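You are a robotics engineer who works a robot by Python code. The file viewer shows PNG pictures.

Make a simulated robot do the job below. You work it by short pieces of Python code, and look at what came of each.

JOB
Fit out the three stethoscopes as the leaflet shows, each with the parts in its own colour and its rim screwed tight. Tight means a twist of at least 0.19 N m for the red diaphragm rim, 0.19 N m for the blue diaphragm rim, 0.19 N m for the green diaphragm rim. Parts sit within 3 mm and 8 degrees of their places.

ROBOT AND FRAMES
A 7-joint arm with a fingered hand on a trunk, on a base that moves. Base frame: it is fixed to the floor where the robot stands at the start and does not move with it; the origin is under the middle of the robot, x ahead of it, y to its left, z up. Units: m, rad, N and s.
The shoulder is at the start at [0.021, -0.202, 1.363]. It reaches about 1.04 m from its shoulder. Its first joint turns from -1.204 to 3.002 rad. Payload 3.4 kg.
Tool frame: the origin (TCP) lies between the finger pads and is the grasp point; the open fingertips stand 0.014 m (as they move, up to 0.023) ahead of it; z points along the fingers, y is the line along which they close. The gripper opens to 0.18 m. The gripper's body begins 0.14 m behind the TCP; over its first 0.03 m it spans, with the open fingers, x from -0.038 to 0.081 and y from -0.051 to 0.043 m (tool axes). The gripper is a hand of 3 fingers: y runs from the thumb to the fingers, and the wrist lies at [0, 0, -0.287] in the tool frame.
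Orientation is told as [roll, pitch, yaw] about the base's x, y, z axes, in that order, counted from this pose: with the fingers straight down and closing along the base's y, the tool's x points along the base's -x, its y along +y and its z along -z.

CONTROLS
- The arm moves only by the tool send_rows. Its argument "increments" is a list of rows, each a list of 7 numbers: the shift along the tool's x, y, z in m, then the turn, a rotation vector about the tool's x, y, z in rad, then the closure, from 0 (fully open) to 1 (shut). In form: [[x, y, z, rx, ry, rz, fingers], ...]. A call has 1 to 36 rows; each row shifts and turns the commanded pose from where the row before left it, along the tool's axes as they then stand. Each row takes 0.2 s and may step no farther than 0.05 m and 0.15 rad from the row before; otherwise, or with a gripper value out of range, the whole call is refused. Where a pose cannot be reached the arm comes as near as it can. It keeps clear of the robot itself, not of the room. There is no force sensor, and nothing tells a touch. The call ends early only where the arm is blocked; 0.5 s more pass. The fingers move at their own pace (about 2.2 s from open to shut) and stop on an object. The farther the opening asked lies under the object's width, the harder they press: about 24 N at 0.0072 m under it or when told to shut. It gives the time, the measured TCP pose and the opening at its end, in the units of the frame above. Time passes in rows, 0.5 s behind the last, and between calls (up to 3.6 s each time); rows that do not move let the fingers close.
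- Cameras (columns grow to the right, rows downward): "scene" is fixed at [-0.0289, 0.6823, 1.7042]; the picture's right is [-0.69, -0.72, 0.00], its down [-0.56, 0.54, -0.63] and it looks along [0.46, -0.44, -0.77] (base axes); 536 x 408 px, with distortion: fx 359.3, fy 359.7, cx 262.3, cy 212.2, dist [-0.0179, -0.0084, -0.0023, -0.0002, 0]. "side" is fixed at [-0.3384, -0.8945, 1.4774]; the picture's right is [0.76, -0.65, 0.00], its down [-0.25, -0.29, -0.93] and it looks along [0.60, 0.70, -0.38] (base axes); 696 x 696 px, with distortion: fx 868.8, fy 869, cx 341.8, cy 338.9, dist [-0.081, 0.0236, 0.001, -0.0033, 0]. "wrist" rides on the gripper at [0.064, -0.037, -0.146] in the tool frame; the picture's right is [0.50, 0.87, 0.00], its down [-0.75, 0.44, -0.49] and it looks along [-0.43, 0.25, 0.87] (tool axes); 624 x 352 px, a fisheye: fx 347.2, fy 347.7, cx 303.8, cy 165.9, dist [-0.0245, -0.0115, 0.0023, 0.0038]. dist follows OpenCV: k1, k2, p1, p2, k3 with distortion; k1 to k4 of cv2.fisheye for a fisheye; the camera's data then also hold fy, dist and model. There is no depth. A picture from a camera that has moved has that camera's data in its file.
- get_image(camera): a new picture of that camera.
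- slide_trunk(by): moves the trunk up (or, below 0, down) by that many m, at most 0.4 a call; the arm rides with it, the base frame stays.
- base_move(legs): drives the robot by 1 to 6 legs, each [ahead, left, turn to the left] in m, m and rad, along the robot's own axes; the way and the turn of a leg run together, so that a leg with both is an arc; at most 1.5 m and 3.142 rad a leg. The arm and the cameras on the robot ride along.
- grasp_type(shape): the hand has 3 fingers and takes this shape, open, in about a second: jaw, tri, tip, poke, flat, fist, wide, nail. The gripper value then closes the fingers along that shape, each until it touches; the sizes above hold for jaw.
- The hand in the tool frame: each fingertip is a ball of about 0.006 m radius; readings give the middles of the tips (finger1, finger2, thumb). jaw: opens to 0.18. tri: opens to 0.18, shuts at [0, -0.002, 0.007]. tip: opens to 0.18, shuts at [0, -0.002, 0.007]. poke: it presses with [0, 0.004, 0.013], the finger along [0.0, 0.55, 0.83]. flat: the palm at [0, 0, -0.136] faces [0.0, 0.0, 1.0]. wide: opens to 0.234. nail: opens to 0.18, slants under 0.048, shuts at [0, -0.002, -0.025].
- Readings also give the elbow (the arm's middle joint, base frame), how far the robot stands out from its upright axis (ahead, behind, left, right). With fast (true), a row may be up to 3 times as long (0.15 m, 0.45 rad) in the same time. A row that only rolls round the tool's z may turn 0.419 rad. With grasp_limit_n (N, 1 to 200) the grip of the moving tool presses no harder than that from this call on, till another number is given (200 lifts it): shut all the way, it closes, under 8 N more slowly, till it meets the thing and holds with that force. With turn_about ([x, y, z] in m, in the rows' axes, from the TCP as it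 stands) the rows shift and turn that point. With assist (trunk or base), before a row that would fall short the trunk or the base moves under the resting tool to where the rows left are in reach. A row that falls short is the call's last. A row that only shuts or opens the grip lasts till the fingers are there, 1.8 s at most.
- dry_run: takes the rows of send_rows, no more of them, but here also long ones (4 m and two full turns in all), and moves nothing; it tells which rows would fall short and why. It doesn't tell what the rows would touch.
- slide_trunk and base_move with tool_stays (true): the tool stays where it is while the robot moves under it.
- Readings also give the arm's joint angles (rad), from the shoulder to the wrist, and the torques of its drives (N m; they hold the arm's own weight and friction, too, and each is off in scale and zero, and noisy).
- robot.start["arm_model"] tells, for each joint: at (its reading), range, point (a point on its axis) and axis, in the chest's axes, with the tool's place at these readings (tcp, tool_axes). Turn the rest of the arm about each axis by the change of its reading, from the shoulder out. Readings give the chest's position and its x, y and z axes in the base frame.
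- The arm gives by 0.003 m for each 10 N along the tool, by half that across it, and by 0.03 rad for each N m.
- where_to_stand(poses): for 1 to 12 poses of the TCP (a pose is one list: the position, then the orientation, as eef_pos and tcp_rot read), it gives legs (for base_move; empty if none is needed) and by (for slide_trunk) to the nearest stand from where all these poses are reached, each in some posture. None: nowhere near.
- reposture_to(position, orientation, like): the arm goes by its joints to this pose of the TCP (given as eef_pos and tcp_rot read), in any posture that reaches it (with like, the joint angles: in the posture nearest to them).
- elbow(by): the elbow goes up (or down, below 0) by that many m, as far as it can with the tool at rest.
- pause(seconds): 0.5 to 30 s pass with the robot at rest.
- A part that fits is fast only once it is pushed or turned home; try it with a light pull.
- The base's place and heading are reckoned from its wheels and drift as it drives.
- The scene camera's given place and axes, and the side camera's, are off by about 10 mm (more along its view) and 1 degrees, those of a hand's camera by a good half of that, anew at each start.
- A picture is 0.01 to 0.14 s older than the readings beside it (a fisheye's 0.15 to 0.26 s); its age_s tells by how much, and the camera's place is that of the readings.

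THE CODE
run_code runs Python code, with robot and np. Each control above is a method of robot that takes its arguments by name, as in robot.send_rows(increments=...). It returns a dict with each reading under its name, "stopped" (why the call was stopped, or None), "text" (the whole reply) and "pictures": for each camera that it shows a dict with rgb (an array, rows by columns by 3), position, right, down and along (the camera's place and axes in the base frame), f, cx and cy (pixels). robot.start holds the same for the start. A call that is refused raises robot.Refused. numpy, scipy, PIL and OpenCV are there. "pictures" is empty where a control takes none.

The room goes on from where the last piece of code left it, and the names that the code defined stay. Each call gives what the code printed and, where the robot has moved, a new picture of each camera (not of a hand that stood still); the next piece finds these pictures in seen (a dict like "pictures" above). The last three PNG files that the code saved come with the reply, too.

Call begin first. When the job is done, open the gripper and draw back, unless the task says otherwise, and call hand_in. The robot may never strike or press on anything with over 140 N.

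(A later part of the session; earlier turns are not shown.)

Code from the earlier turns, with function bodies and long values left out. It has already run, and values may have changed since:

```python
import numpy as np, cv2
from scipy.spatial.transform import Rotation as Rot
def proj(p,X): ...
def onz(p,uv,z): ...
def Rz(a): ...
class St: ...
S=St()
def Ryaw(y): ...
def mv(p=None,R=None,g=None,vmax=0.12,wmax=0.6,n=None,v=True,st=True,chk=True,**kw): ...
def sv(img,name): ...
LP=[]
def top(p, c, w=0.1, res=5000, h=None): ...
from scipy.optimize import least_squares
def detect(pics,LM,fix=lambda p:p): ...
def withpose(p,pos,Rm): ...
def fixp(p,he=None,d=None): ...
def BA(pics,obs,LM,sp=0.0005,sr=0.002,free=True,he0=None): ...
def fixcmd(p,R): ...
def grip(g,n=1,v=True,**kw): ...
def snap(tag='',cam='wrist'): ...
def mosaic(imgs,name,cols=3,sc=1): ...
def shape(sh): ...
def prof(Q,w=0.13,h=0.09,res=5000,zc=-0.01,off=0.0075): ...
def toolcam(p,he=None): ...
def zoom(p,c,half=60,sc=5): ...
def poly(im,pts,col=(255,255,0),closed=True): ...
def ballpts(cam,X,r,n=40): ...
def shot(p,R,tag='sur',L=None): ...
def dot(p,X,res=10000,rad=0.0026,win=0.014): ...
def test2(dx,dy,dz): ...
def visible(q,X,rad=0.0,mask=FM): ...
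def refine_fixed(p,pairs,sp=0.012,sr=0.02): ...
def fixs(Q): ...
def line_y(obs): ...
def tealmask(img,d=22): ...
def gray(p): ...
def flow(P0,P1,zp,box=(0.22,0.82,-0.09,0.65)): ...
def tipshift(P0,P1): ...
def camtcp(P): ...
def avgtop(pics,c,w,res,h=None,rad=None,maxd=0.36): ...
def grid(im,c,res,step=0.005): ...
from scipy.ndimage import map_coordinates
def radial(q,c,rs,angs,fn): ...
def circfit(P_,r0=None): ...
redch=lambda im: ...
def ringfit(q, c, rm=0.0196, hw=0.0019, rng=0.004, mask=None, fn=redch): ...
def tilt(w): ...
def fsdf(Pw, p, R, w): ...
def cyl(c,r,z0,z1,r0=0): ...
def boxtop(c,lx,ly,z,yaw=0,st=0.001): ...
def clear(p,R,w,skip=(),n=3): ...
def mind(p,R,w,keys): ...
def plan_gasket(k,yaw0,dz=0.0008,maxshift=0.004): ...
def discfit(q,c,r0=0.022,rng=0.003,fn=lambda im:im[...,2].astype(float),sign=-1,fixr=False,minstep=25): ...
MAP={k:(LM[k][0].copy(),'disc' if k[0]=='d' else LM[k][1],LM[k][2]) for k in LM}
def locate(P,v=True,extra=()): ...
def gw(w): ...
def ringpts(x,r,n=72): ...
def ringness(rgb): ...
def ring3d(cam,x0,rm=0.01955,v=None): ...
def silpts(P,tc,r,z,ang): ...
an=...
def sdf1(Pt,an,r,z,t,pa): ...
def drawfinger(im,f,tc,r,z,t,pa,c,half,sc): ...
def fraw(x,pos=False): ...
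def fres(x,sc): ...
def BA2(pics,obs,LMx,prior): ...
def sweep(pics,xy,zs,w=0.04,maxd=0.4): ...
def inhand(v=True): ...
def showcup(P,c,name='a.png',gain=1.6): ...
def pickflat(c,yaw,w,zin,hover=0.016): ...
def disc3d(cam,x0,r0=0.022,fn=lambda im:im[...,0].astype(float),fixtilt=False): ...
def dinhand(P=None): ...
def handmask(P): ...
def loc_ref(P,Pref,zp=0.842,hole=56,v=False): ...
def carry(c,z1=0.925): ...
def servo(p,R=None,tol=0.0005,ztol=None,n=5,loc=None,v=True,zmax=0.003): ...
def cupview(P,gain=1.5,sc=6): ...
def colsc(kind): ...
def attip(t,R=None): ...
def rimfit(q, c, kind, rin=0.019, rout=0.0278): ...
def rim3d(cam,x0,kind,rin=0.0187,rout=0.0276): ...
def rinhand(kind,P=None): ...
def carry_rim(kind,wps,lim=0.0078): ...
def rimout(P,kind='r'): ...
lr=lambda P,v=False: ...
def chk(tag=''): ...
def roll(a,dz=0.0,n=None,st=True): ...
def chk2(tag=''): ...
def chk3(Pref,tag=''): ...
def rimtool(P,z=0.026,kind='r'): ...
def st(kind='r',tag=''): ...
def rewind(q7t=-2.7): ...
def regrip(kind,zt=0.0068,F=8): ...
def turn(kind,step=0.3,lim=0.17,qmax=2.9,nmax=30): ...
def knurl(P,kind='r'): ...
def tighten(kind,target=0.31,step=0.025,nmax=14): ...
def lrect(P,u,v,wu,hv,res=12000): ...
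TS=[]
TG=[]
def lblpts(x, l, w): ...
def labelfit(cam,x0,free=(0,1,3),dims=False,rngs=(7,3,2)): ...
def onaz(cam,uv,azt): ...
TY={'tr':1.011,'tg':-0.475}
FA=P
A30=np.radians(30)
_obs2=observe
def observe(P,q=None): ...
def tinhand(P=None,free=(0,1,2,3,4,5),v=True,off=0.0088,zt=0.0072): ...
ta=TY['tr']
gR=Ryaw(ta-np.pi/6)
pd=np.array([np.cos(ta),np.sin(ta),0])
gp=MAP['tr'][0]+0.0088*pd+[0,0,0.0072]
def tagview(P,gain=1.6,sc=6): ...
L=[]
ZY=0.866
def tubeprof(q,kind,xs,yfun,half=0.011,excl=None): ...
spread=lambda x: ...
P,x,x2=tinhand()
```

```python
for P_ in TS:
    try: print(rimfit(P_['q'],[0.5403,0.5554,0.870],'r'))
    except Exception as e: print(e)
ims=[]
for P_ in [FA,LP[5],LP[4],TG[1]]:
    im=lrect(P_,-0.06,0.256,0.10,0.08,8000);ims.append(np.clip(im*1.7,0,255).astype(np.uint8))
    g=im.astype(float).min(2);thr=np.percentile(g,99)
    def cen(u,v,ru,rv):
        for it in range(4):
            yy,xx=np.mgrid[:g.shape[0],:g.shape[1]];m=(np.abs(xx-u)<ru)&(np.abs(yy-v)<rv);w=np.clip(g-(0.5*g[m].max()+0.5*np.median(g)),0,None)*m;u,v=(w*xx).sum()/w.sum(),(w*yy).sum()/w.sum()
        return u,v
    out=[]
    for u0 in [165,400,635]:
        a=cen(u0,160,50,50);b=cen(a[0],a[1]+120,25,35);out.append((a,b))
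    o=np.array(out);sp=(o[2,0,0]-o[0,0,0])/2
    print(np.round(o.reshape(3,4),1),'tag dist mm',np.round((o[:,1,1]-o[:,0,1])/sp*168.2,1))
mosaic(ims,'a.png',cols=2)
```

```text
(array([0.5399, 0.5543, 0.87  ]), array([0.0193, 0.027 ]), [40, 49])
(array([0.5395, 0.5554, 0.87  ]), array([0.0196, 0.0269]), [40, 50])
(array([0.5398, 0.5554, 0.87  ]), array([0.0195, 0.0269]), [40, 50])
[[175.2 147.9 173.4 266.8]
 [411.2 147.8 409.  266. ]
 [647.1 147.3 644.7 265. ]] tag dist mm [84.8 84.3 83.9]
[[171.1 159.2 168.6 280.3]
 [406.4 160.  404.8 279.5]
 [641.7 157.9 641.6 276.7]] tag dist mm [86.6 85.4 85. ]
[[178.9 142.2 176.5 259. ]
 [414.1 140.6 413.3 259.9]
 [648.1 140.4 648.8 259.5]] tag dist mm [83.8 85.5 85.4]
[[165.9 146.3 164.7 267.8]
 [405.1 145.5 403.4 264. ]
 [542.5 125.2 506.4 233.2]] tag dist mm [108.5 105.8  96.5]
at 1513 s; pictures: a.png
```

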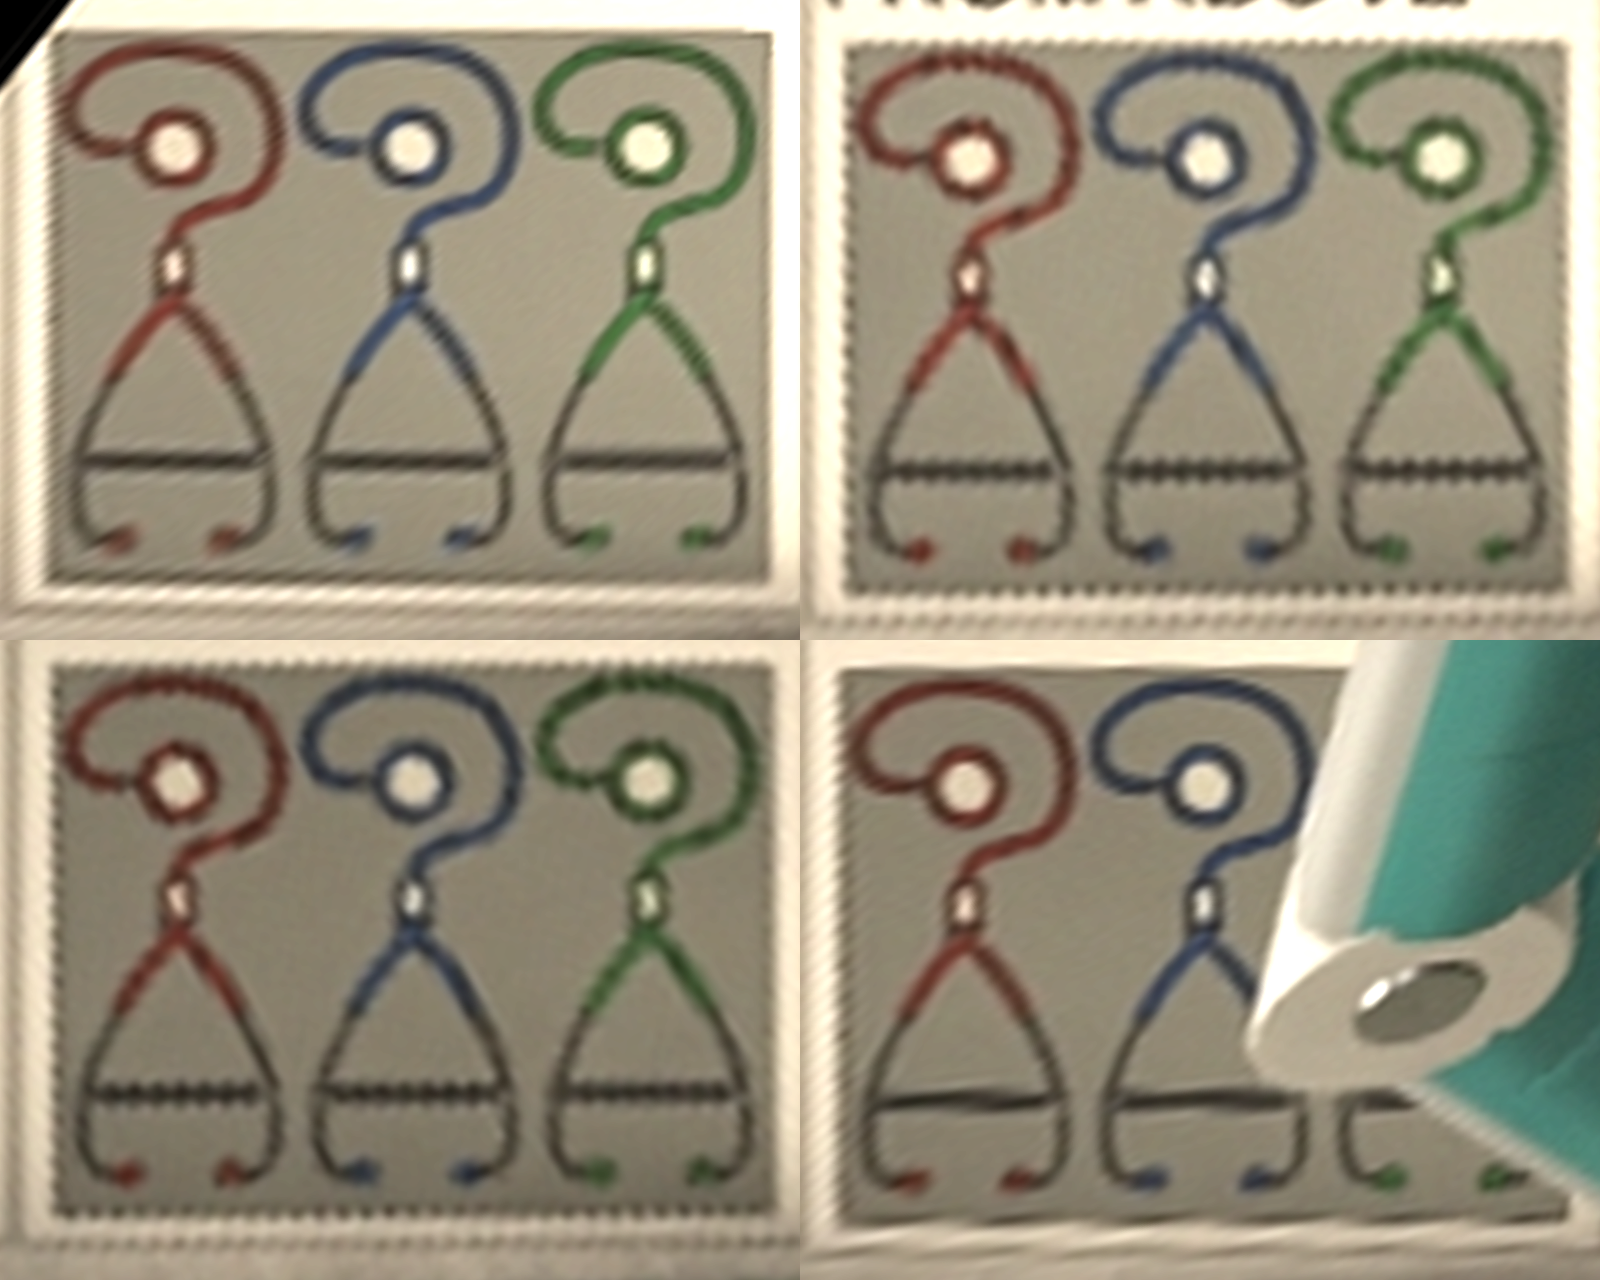

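```python
SPX=[0.388,0.392,0.396,0.400,0.404,0.408,0.412,0.416,0.420];SPY=np.array([36.4,34.1,31.75,29.05,26.1,23.1,19.8,16.5,13.0])/1000
sp2=lambda x:np.interp(x,SPX,SPY)
def tagmask(P,x2):
    m=np.zeros((352,624),np.uint8)
    if x2 is None: return m
    Rm=Rz(x2[3]);B=np.array([[a*0.0155,b*0.0105,z] for a in(-1,1) for b in(-1,1) for z in(0,0.003)]+[[a*0.0125,b*0.0075,0.0135] for a in(-1,1) for b in(-1,1)])
    uv=proj(toolcam(P),x2[:3]+B@Rm.T);cv2.fillConvexPoly(m,cv2.convexHull(np.round(uv).astype(np.int32)),1);return m
def loc_y(P,kind,yc,x2=None,v=False):
    locate(P,False);d=P['d'].copy();ex=tagmask(P,x2)
    for it in range(3):
        q=fixp(P,d=d);xs=np.arange(0.389,0.419,0.0015)
        a=tubeprof(q,kind,np.arange(0.446,0.474,0.0015),lambda x:yc,excl=ex)
        l_=tubeprof(q,kind,xs,lambda x:yc+sp2(x),0.012,ex);r_=tubeprof(q,kind,xs,lambda x:yc-sp2(x),0.012,ex)
        UV=[proj(q,np.c_[o[:,:2],0*o[:,0]+ZY]) if len(o) else None for o in (a,l_,r_)]
        d0=P['d']
        def res(dd):
            qq=fixp(P,d=dd);out=[]
            for uv,sg in zip(UV,(0,1,-1)):
                if uv is None: continue
                X=onz(qq,uv,ZY);out.append((X[:,1]-yc-sg*sp2(X[:,0]))/0.0004)
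            return np.r_[np.concatenate(out),(dd-d0)[:3]/[0.002,0.002,0.0006],(dd-d0)[3:]/[0.001,0.001,0.003]]
        d=least_squares(res,d,loss='soft_l1',x_scale=1e-3).x
    if v: print('  loc_y n',len(a),len(l_),len(r_),'d0',np.round(d0*1000,1),'d',np.round(d*1000,1))
    pt,Rt=camtcp(P);P['d']=d;P['q']=fixp(P,d=d);P['tcp']=(pt+d[:3],Rot.from_rotvec(d[3:]).as_matrix()@Rt);return P['tcp']
XT=0.4548
def tagworld(kind,yc,v=True):
    P,x,x2=tinhand(v=False);pt,Rt=loc_y(P,kind,yc,x,v)
    xx=x.copy();cw=pt+Rt@x[:3];ax=Rt@np.array([np.cos(x[3]),np.sin(x[3]),0]);an=np.arctan(ax[1]/ax[0])
    print(' tag world',np.round(cw,4),'err mm',np.round((cw[:2]-[XT,yc])*1000,2),'yaw',round(an,3),'free z,tilts',round(x2[2]*1000,1),np.round(x2[4:],3),'tq',S.r['joint torques'])
    return P,cw,an
def tagservo(kind,yc,z,n=5,tol=0.0004):
    for i in range(n+1):
        P,cw,an=tagworld(kind,yc);e=np.array([XT,yc,z])-cw
        if (abs(e[1])<tol and abs(e[0])<0.0007 and abs(e[2])<0.001 and abs(an)<0.015) or i==n: break
        dR=Rz(-an*(abs(an)>0.01));mv(S.p+e*(0.9 if np.abs(e).max()>0.002 else 0.65),dR@S.R,vmax=0.02,v=False)
    return P
P=tagservo('r',0.5552,0.888)
sv(grid(top(P['q'],[0.44,0.5552,ZY],0.12,7000)*1.6,[0.44,0.5552],7000,0.01),'a.png')
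```

```text
loc_y n 10 14 4 d0 [-0.6  0.5 -0.1 -0.1 -0.1  0.4] d [-1.   0.5 -0.2 -0.1 -0.1  1.2]
 tag world [0.4531 0.5561 0.9008] err mm [-1.68  0.86] yaw 0.013 free z,tilts 8.1 [ 0.007 -0.039] tq [22.21, -3.86, 9.5, 2.09, 0.61, 0.06, 0.02]
  loc_y n 6 14 5 d0 [-0.2  0.3 -0.2  0.2  0.4 -0.2] d [-0.1 -0.1 -0.3  0.2  0.4  0.6]
 tag world [0.4553 0.5556 0.8894] err mm [0.52 0.4 ] yaw 0.007 free z,tilts 8.0 [ 0.041 -0.044] tq [21.55, -4.03, 9.79, 2.38, 0.68, 0.08, 0.01]
  loc_y n 7 16 4 d0 [-2.3 -0.   0.1 -0.   0.9 -0.6] d [-2.4 -0.2  0.  -0.   0.9 -0. ]
 tag world [0.4541 0.5551 0.8885] err mm [-0.72 -0.14] yaw 0.004 free z,tilts 7.8 [ 0.033 -0.039] tq [21.83, -3.72, 9.65, 2.27, 0.67, 0.1, 0.01]
  loc_y n 6 15 6 d0 [-0.4  0.   0.8  0.2  1.   0.1] d [-1.   0.   0.8  0.2  1.   1.5]
 tag world [0.4546 0.5559 0.8882] err mm [-0.17  0.7 ] yaw -0.012 free z,tilts 8.2 [ 0.025 -0.024] tq [21.99, -4.07, 9.69, 2.17, 0.69, 0.1, -0.03]
  loc_y n 6 18 4 d0 [-0.8 -0.1  0.2  0.  -0.2 -0.5] d [-1.3 -0.3  0.1  0.  -0.2  1.9]
 tag world [0.4545 0.5553 0.8877] err mm [-0.26  0.09] yaw -0.004 free z,tilts 8.1 [ 0.033 -0.024] tq [22.12, -3.86, 9.75, 2.22, 0.68, 0.12, 0.02]
at 1528 s; pictures: scene, wrist, side, a.png
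```

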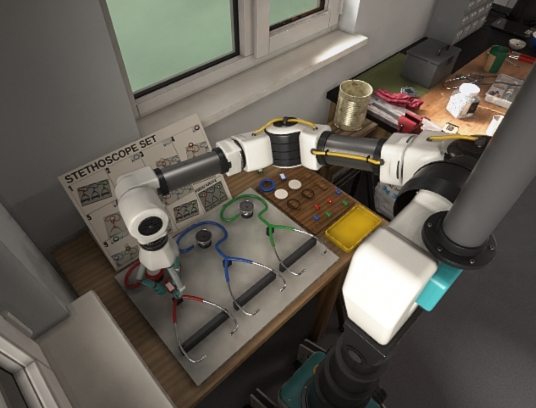

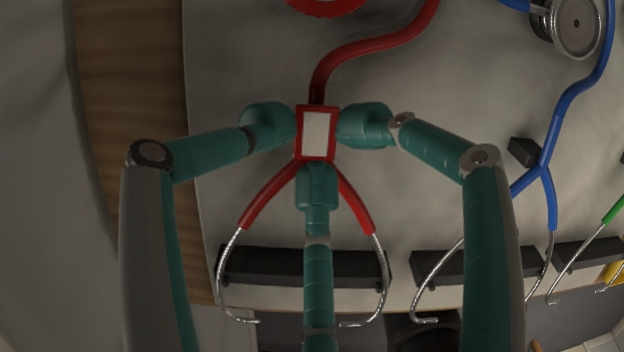

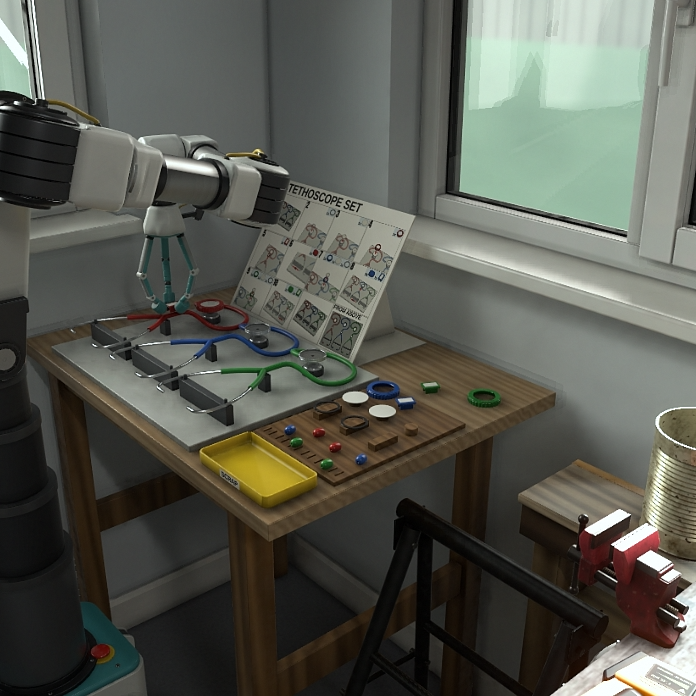

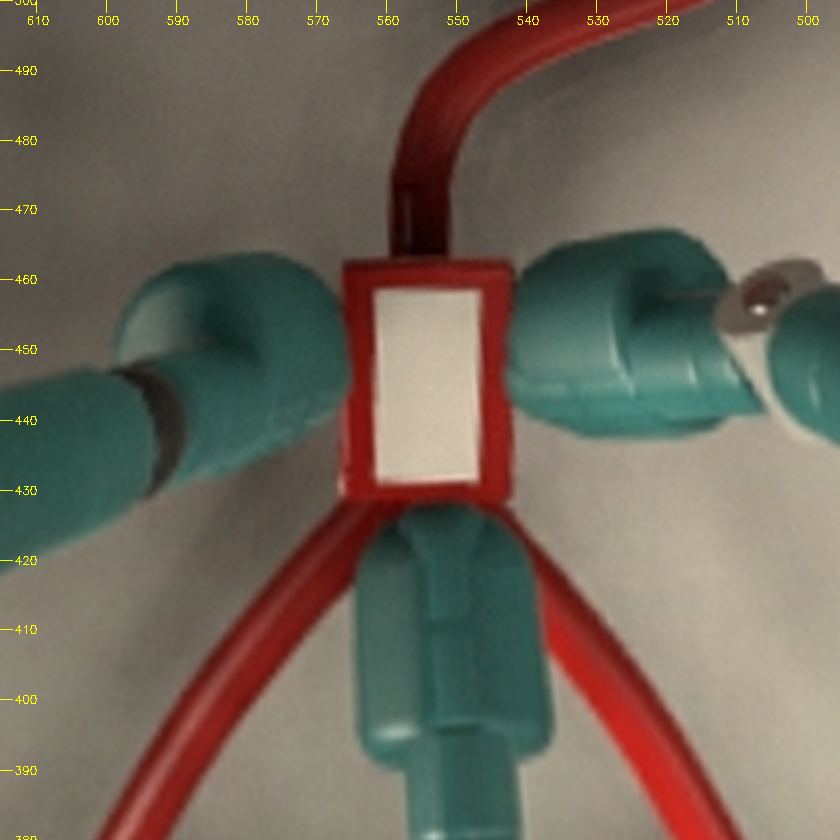

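```python
L=[]
for z in [0.8855,0.8835,0.8815,0.8798]:
    P,cw,an=tagworld('r',0.5552,False) if not L else (P,cw,an)
    e=np.array([XT,0.5552,z])-cw;e[:2]*=0.6;e[2]=np.clip(e[2],-0.0026,0)
    mv(S.p+e,n=3,v=False);P,cw,an=tagworld('r',0.5552,False);L.append(P);_,x,x2=tinhand(P)
    if x is None or abs(x[0]*np.cos(A30)-x[1]*np.sin(A30)-0.0073)>0.0008 or abs(x2[4])>0.12: print('shifted in hand');break
mosaic([tagview(p) for p in L],'a.png',cols=2)
```

```text
tag world [0.4545 0.5553 0.8877] err mm [-0.28  0.1 ] yaw -0.005 free z,tilts 8.4 [ 0.022 -0.025] tq [22.12, -3.86, 9.75, 2.22, 0.68, 0.12, 0.02]
 tag world [0.455  0.5553 0.8861] err mm [0.23 0.14] yaw -0.004 free z,tilts 8.2 [ 0.021 -0.024] tq [21.79, -3.64, 9.5, 2.55, 0.66, 0.07, -0.01]
tag in hand (along,across,z) [ 7.21 -1.2   7.2 ] yaw 0.06 | free [ 6.76 -1.16  8.24] [ 0.063  0.021 -0.024] 68 w 0.0237
 tag world [0.4554 0.5549 0.8829] err mm [ 0.62 -0.33] yaw 0.002 free z,tilts 8.4 [-0.011 -0.032] tq [21.64, -3.85, 9.43, 2.35, 0.69, 0.05, 0.0]
tag in hand (along,across,z) [ 7.37 -1.35  7.2 ] yaw 0.054 | free [ 6.87 -1.31  8.38] [ 0.056 -0.011 -0.032] 68 w 0.0256
 tag world [0.4548 0.5554 0.8815] err mm [-0.01  0.24] yaw 0.001 free z,tilts 8.3 [-0.006 -0.03 ] tq [21.67, -3.9, 9.52, 2.43, 0.67, 0.08, 0.0]
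tag in hand (along,across,z) [ 7.37 -1.34  7.2 ] yaw 0.055 | free [ 6.9  -1.32  8.3 ] [ 0.056 -0.006 -0.03 ] 68 w 0.0256
 tag world [0.4549 0.556  0.8804] err mm [0.05 0.76] yaw -0.002 free z,tilts 8.2 [-0.024 -0.028] tq [21.75, -4.13, 9.5, 2.57, 0.67, 0.06, -0.02]
tag in hand (along,across,z) [ 7.38 -1.23  7.2 ] yaw 0.058 | free [ 6.95 -1.21  8.23] [ 0.057 -0.024 -0.028] 68 w 0.0256
at 1541 s; pictures: scene, wrist, side, a.png
```

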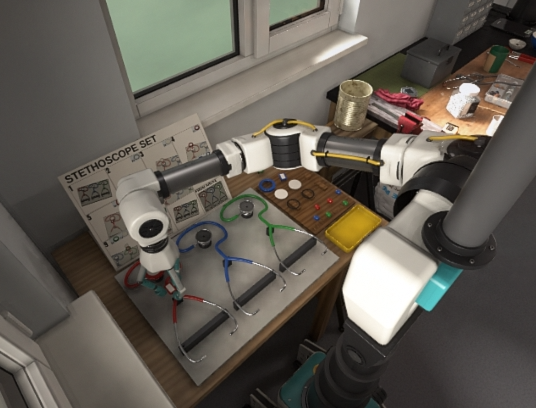

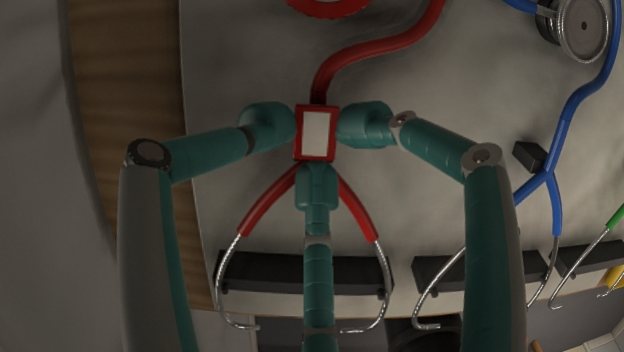

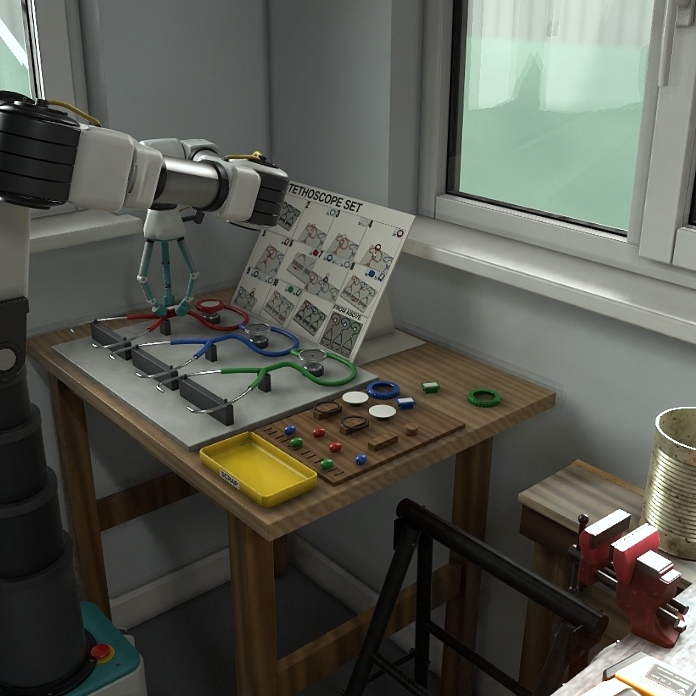

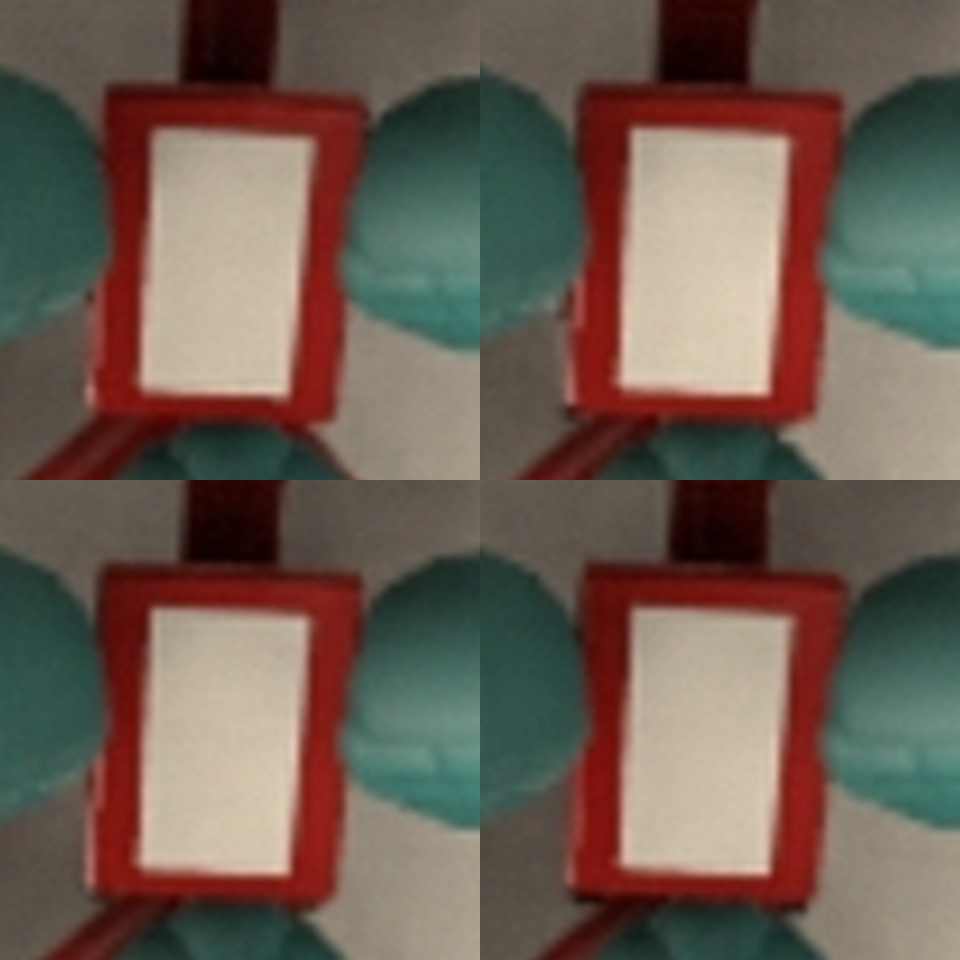

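```python
L=[]
for k in range(3):
    e=np.array([XT,0.5552,0])-cw;e[:2]*=0.7;e[2]=-0.0013
    zprev=cw[2];mv(S.p+e,n=3,v=False);P,cw,an=tagworld('r',0.5552,False);L.append(P);_,x,x2=tinhand(P);print(S.p,S.r['eef_pos'],S.r['fingertips'])
    if x is None or abs(x[0]*np.cos(A30)-x[1]*np.sin(A30)-0.0073)>0.0008 or abs(x2[4])>0.12: print('shifted in hand');break
    if S.r['joint torques'][0]<20.3: print('contact');break
mosaic([tagview(p) for p in L],'a.png',cols=3)
```

```text
tag world [0.455  0.5555 0.8793] err mm [0.2  0.28] yaw 0.001 free z,tilts 8.3 [-0.012 -0.031] tq [21.71, -3.67, 9.8, 2.49, 0.67, 0.09, 0.02]
tag in hand (along,across,z) [ 7.4  -1.26  7.2 ] yaw 0.055 | free [ 6.95 -1.23  8.26] [ 0.057 -0.012 -0.031] 68 w 0.0256
[0.4494 0.553  0.8898] [0.4474, 0.5539, 0.8868] [[0.0143, 0.0094, 0.0065], [-0.012, 0.0065, 0.0059], [0.0002, -0.0192, 0.0067]]
 tag world [0.4551 0.5546 0.8778] err mm [ 0.33 -0.58] yaw 0.0 free z,tilts 8.2 [ 0.029 -0.044] tq [20.65, -2.92, 7.99, 1.98, 0.31, 0.65, 0.06]
tag in hand (along,across,z) [ 7.51 -1.35  7.2 ] yaw 0.055 | free [ 7.1  -1.31  8.22] [ 0.058  0.029 -0.044] 68 w 0.0257
[0.4492 0.5528 0.8885] [0.4488, 0.5527, 0.8851] [[0.0132, 0.0081, 0.0066], [-0.0112, 0.0067, 0.0055], [0.0002, -0.0192, 0.0067]]
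 tag world [0.4551 0.5548 0.8775] err mm [ 0.34 -0.41] yaw 0.004 free z,tilts 8.7 [-0.041 -0.093] tq [20.3, -3.65, 8.35, 2.65, 0.62, 0.45, -0.01]
tag in hand (along,across,z) [ 7.96 -1.28  7.2 ] yaw 0.051 | free [ 7.38 -1.25  8.66] [ 0.054 -0.041 -0.093] 68 w 0.0263
[0.449  0.5532 0.8872] [0.4469, 0.5531, 0.8849] [[0.0145, 0.0082, 0.0067], [-0.0112, 0.0067, 0.0055], [0.0002, -0.0192, 0.0067]]
at 1552 s; pictures: scene, wrist, side, a.png
```

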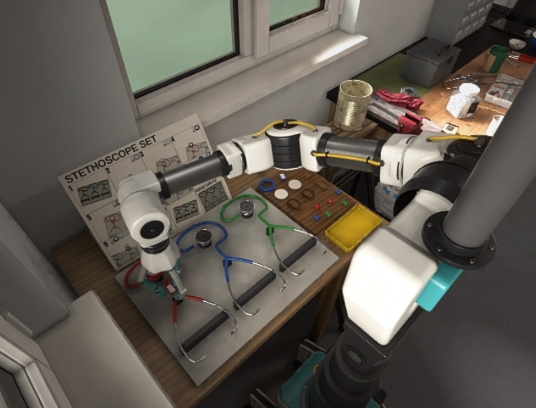

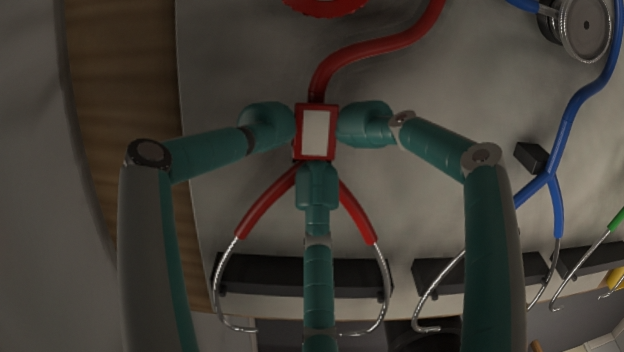

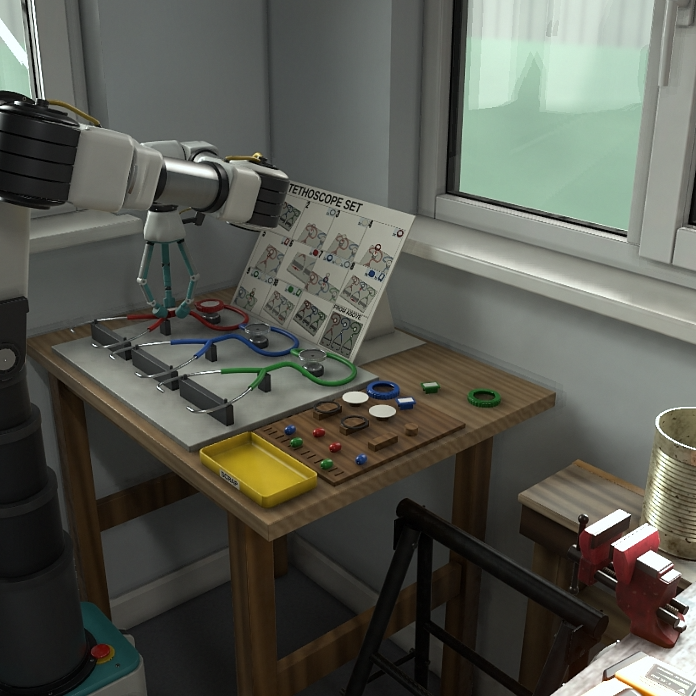

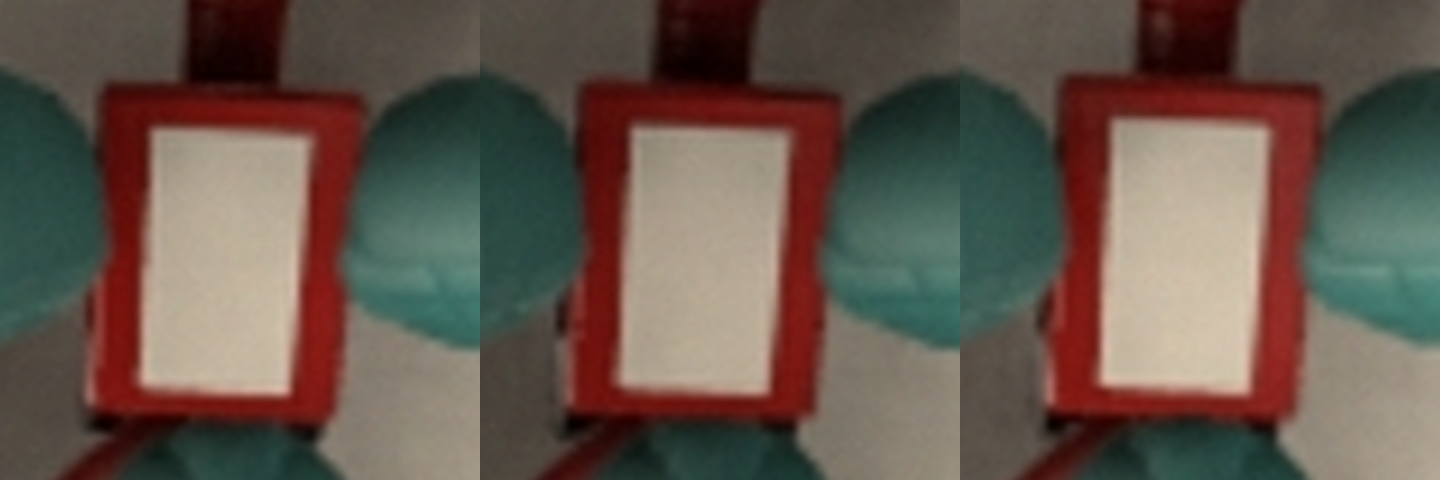

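```python
mv(S.p+[0,0,0.001],n=3,v=False)
grip(gw(0.034),2);P1=snap();loc_y(P1,'r',0.5552,np.array([0.0064,-0.0048,0.009,-A30+0.05]),True)
print(labelfit(P1['q'],[XT,0.5552,0.876,0],free=(0,1,2,3,4,5)))
mv(S.p+[0,0,0.02],vmax=0.03,v=False);P2=snap();loc_y(P2,'r',0.5552,np.array([0.0064,-0.0048,0.03,-A30+0.05]),True)
print(labelfit(P2['q'],[XT,0.5552,0.876,0],free=(0,1,2,3,4,5)))
mosaic([tagview(p) for p in [P1,P2]],'a.png',cols=3)
```

```text
g 0.8111111111111111 w 0.0317 [[0.0178, 0.0096, 0.0066], [-0.0148, 0.0073, 0.0052], [0.0002, -0.0215, 0.0064]]
  loc_y n 3 18 5 d0 [-0.5  0.5 -0.2  0.2  0.5 -0.5] d [-0.6  0.2 -0.2  0.2  0.5  0.6]
(array([ 0.4555,  0.5545,  0.8744, -0.0089,  0.1336, -0.0133]), 67)
  loc_y n 3 20 5 d0 [ 0.2  0.2  0.5  0.2 -0.1  0.1] d [-0.4 -0.3  0.4  0.2 -0.1  2.7]
(array([ 0.4553,  0.5544,  0.8738, -0.008 ,  0.0963,  0.0103]), 68)
at 1560 s; pictures: scene, wrist, side, a.png
```

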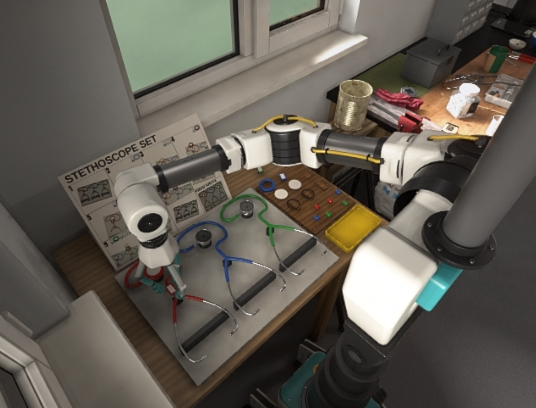

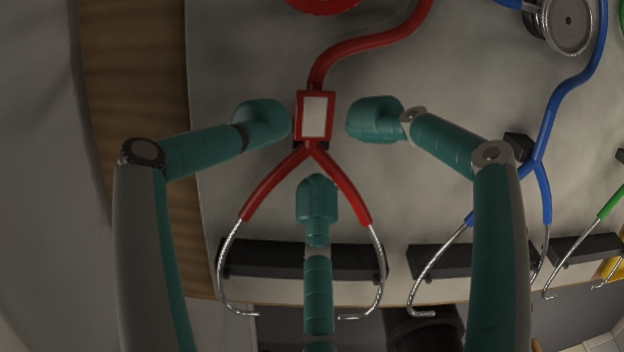

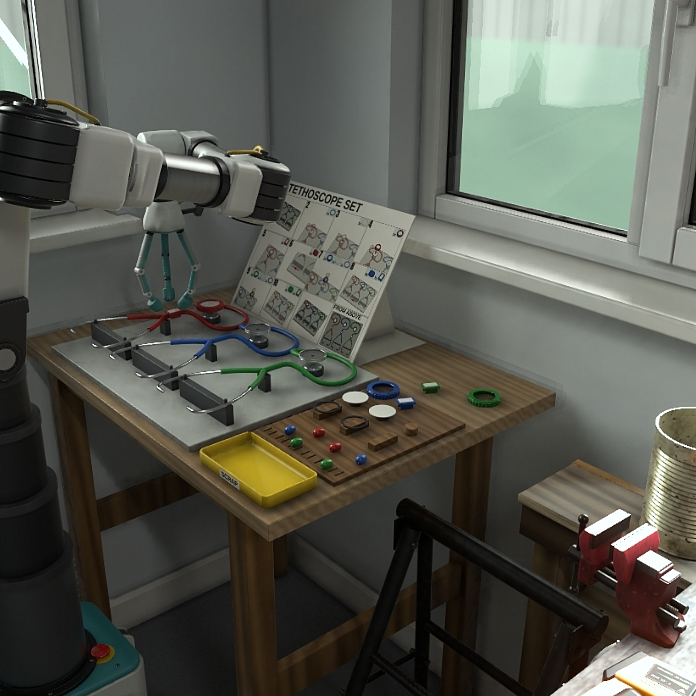

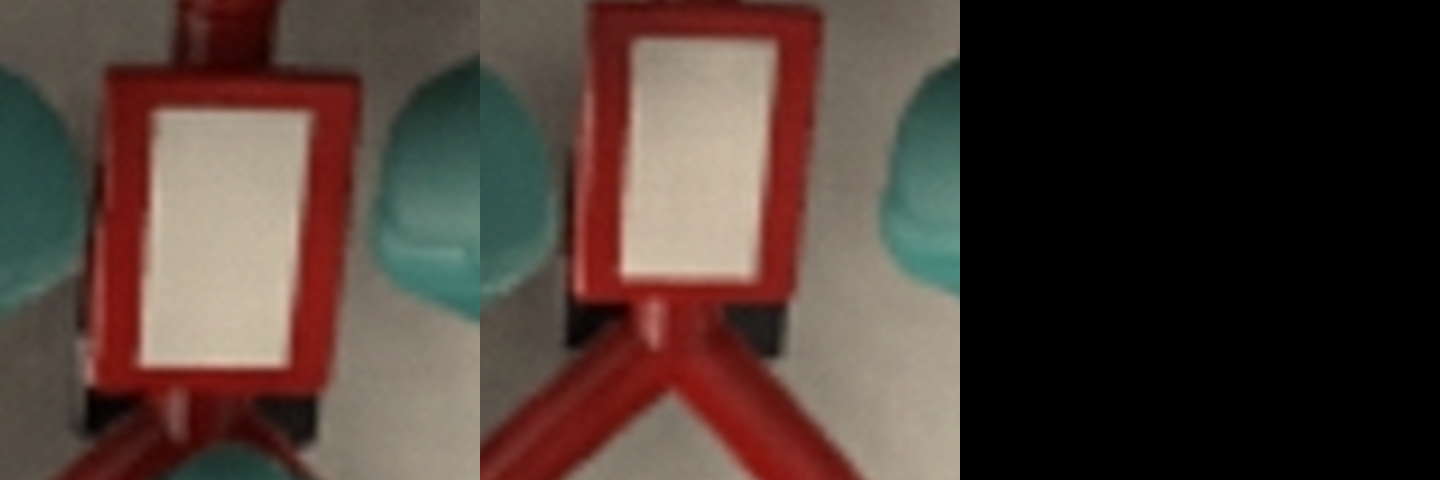

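```python
grip(gw(0.004),3,grasp_limit_n=20)
lY=lambda P,v=False:loc_y(P,'r',0.5552,None,v)
def loc_y_press(kind,yc):
    def f(P,v=False):
        locate(P,False);pt,Rt=P['tcp'];xt=Rt.T@(np.array([XT,yc,0.874])-pt)
        return loc_y(P,kind,yc,np.r_[xt,-A30],v)
    return f
lY=loc_y_press('r',0.5552);pR=Ryaw(2.618)
mv(S.p+[0.007,0.001,-0.006],pR,vmax=0.03,v=False)
P=servo([XT+0.0003,0.5552,0.895],pR,tol=0.0005,ztol=0.001,loc=lY,zmax=0.006)
def presslog(lY,dzs):
    LL=[]
    for dz in dzs:
        if dz: mv(S.p-[0,0,dz],n=3,v=False)
        P=snap();pt,Rt=lY(P);LL.append(P);print('cmd z %.4f'%S.p[2],'vis',np.round(pt,4),'eef',S.r['eef_pos'][2],'tq',S.r['joint torques'],'tips z',[t[2] for t in S.r['fingertips']],S.r['gripper_width'])
    return LL
L=presslog(lY,[0,0.003,0.002,0.0015,0.0015,0.0015])
mosaic([tagview(p) for p in L],'a.png',cols=3)
```

```text
g 0.9777777777777777 w 0.0037 [[0.0074, 0.0046, 0.0067], [-0.0076, 0.0041, 0.0063], [0.0002, -0.008, 0.0069]]
  servo err mm [ 0.42  1.08 -2.46] mrad [-2.8 -1.6 -6.1]
  servo err mm [-0.05  0.4  -1.17] mrad [-4.4 -3.1 -5.2]
  servo err mm [-0.33  0.36 -0.27] mrad [-3.7 -2.8 -5.4]
cmd z 0.8993 vis [0.4554 0.5548 0.8953] eef 0.8969 tq [21.94, -3.57, 9.68, 2.42, 0.7, 0.06, 0.05] tips z [0.0067, 0.0063, 0.0069] 0.0037
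cmd z 0.8963 vis [0.4553 0.5554 0.8907] eef 0.8911 tq [21.94, -3.88, 9.29, 2.34, 0.67, 0.1, 0.0] tips z [0.0067, 0.0063, 0.0069] 0.0037
cmd z 0.8943 vis [0.455  0.5557 0.8906] eef 0.8911 tq [20.65, -3.74, 8.36, 2.19, 0.54, 0.06, 0.05] tips z [0.0068, 0.0068, 0.0067] 0.0036
cmd z 0.8928 vis [0.4549 0.5549 0.8903] eef 0.891 tq [19.18, -3.95, 7.21, 1.9, 0.53, 0.19, 0.06] tips z [0.0068, 0.0068, 0.0065] 0.0043
cmd z 0.8913 vis [0.4543 0.5552 0.8905] eef 0.8903 tq [18.35, -3.7, 6.32, 0.7, -0.25, -0.57, -0.01] tips z [0.0065, 0.0065, 0.007] 0.0052
cmd z 0.8898 vis [0.4537 0.5549 0.8885] eef 0.8895 tq [18.38, -2.71, 6.2, 1.2, -0.07, -0.09, 0.04] tips z [0.0054, 0.0045, 0.0043] 0.0066
at 1612 s; pictures: scene, wrist, side, a.png
```

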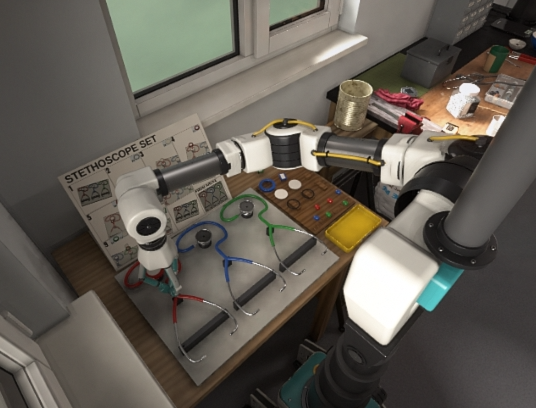

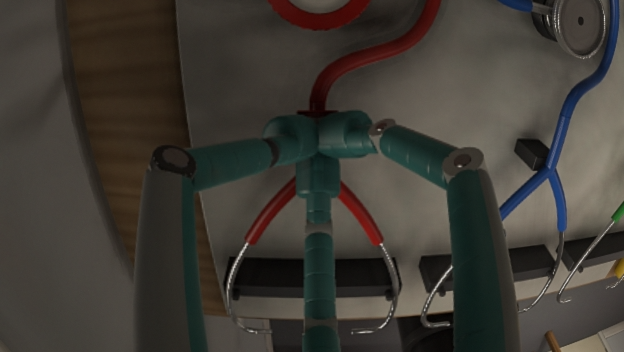

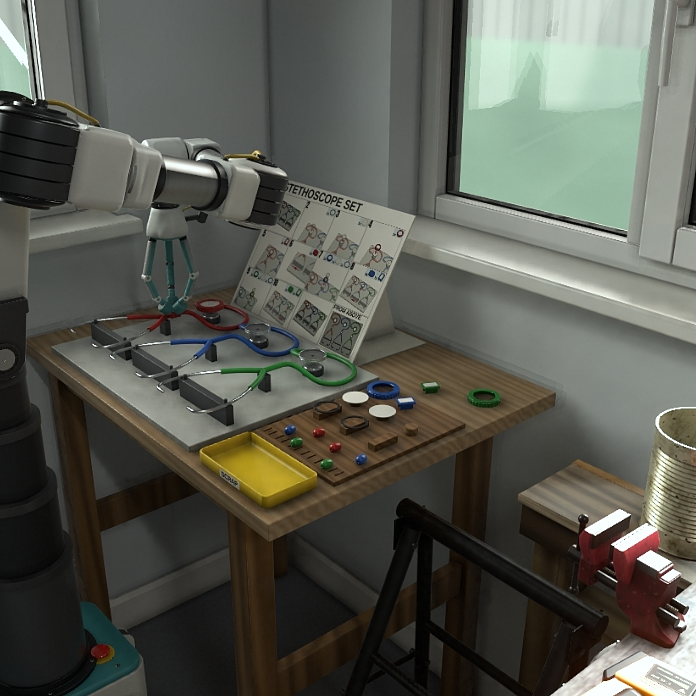

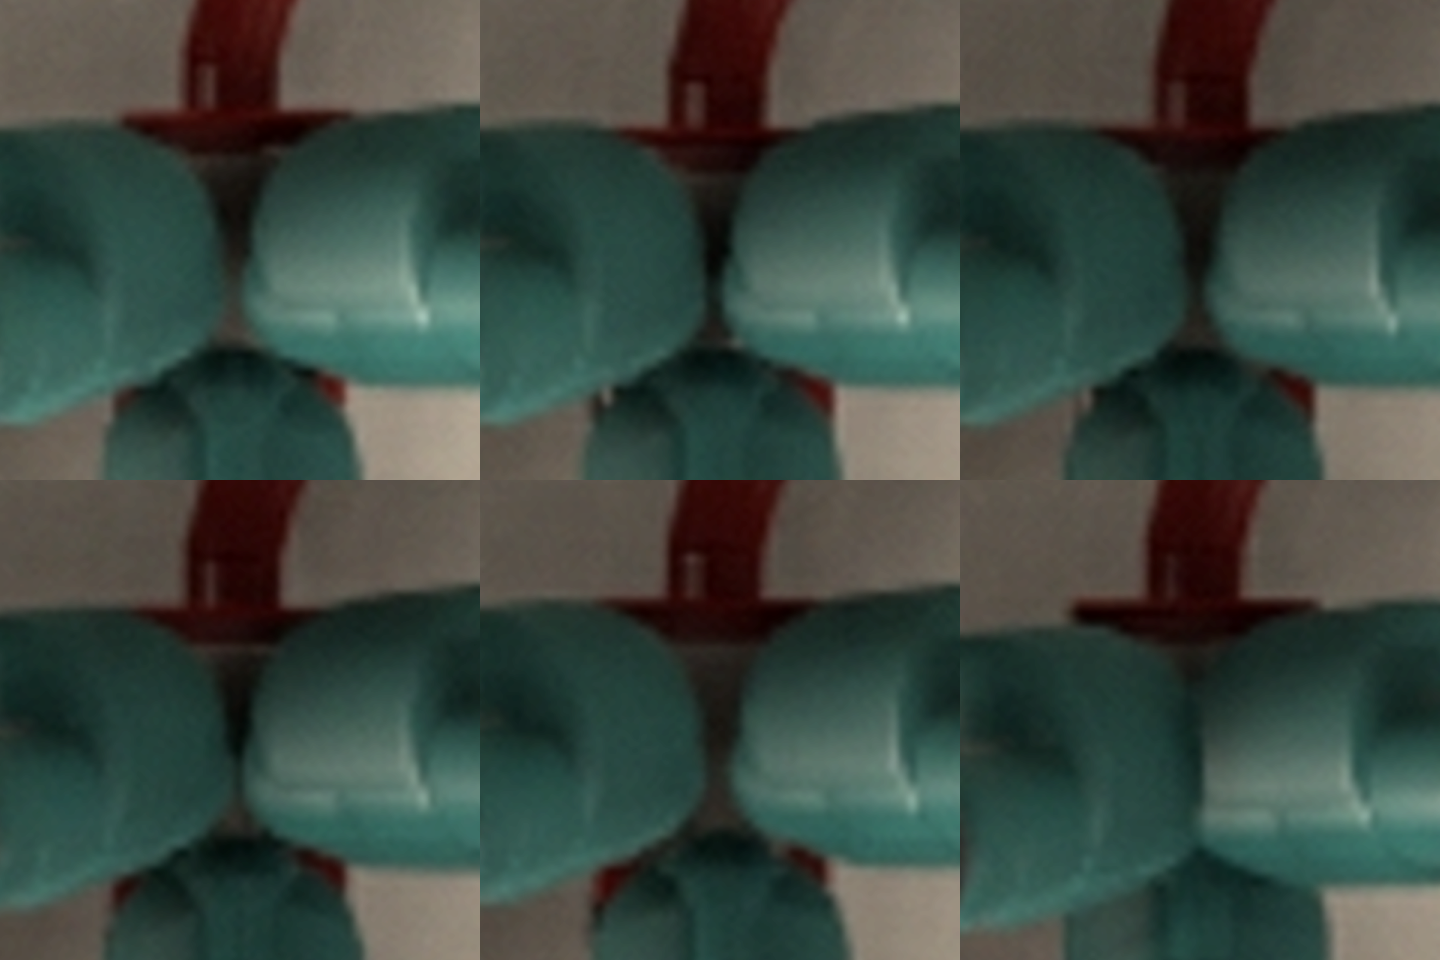

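```python
mv(S.p+[0,0,0.014],vmax=0.02,v=False);grip(gw(0.04),3,grasp_limit_n=5)
def tagpose(kind,yc):
    P=snap();loc_y_press(kind,yc)(P);x,n=labelfit(P['q'],[XT,yc,0.8745,0],free=(0,1,2,3,4,5));x1,n=labelfit(P['q'],[XT,yc,0.8745,0],free=(0,1,3,4))
    print('tcp',np.round(P['tcp'][0],4),'tag',np.round(x,4),'| z fixed',np.round(x1,4),n);return P,x
P3,x=tagpose('r',0.5552)
mosaic([tagview(p) for p in [P2,P3]],'a.png',cols=3)
```

```text
g 0.7777777777777778 w 0.0388 [[0.0231, 0.0128, 0.007], [-0.023, 0.0125, 0.007], [0.0, -0.0262, 0.0079]]
tcp [0.4554 0.5556 0.8986] tag [0.454  0.555  0.8709 0.0047 0.0028 0.0606] | z fixed [ 0.4556  0.5551  0.8745 -0.001   0.0706  0.    ] 68
at 1618 s; pictures: scene, wrist, side, a.png
```

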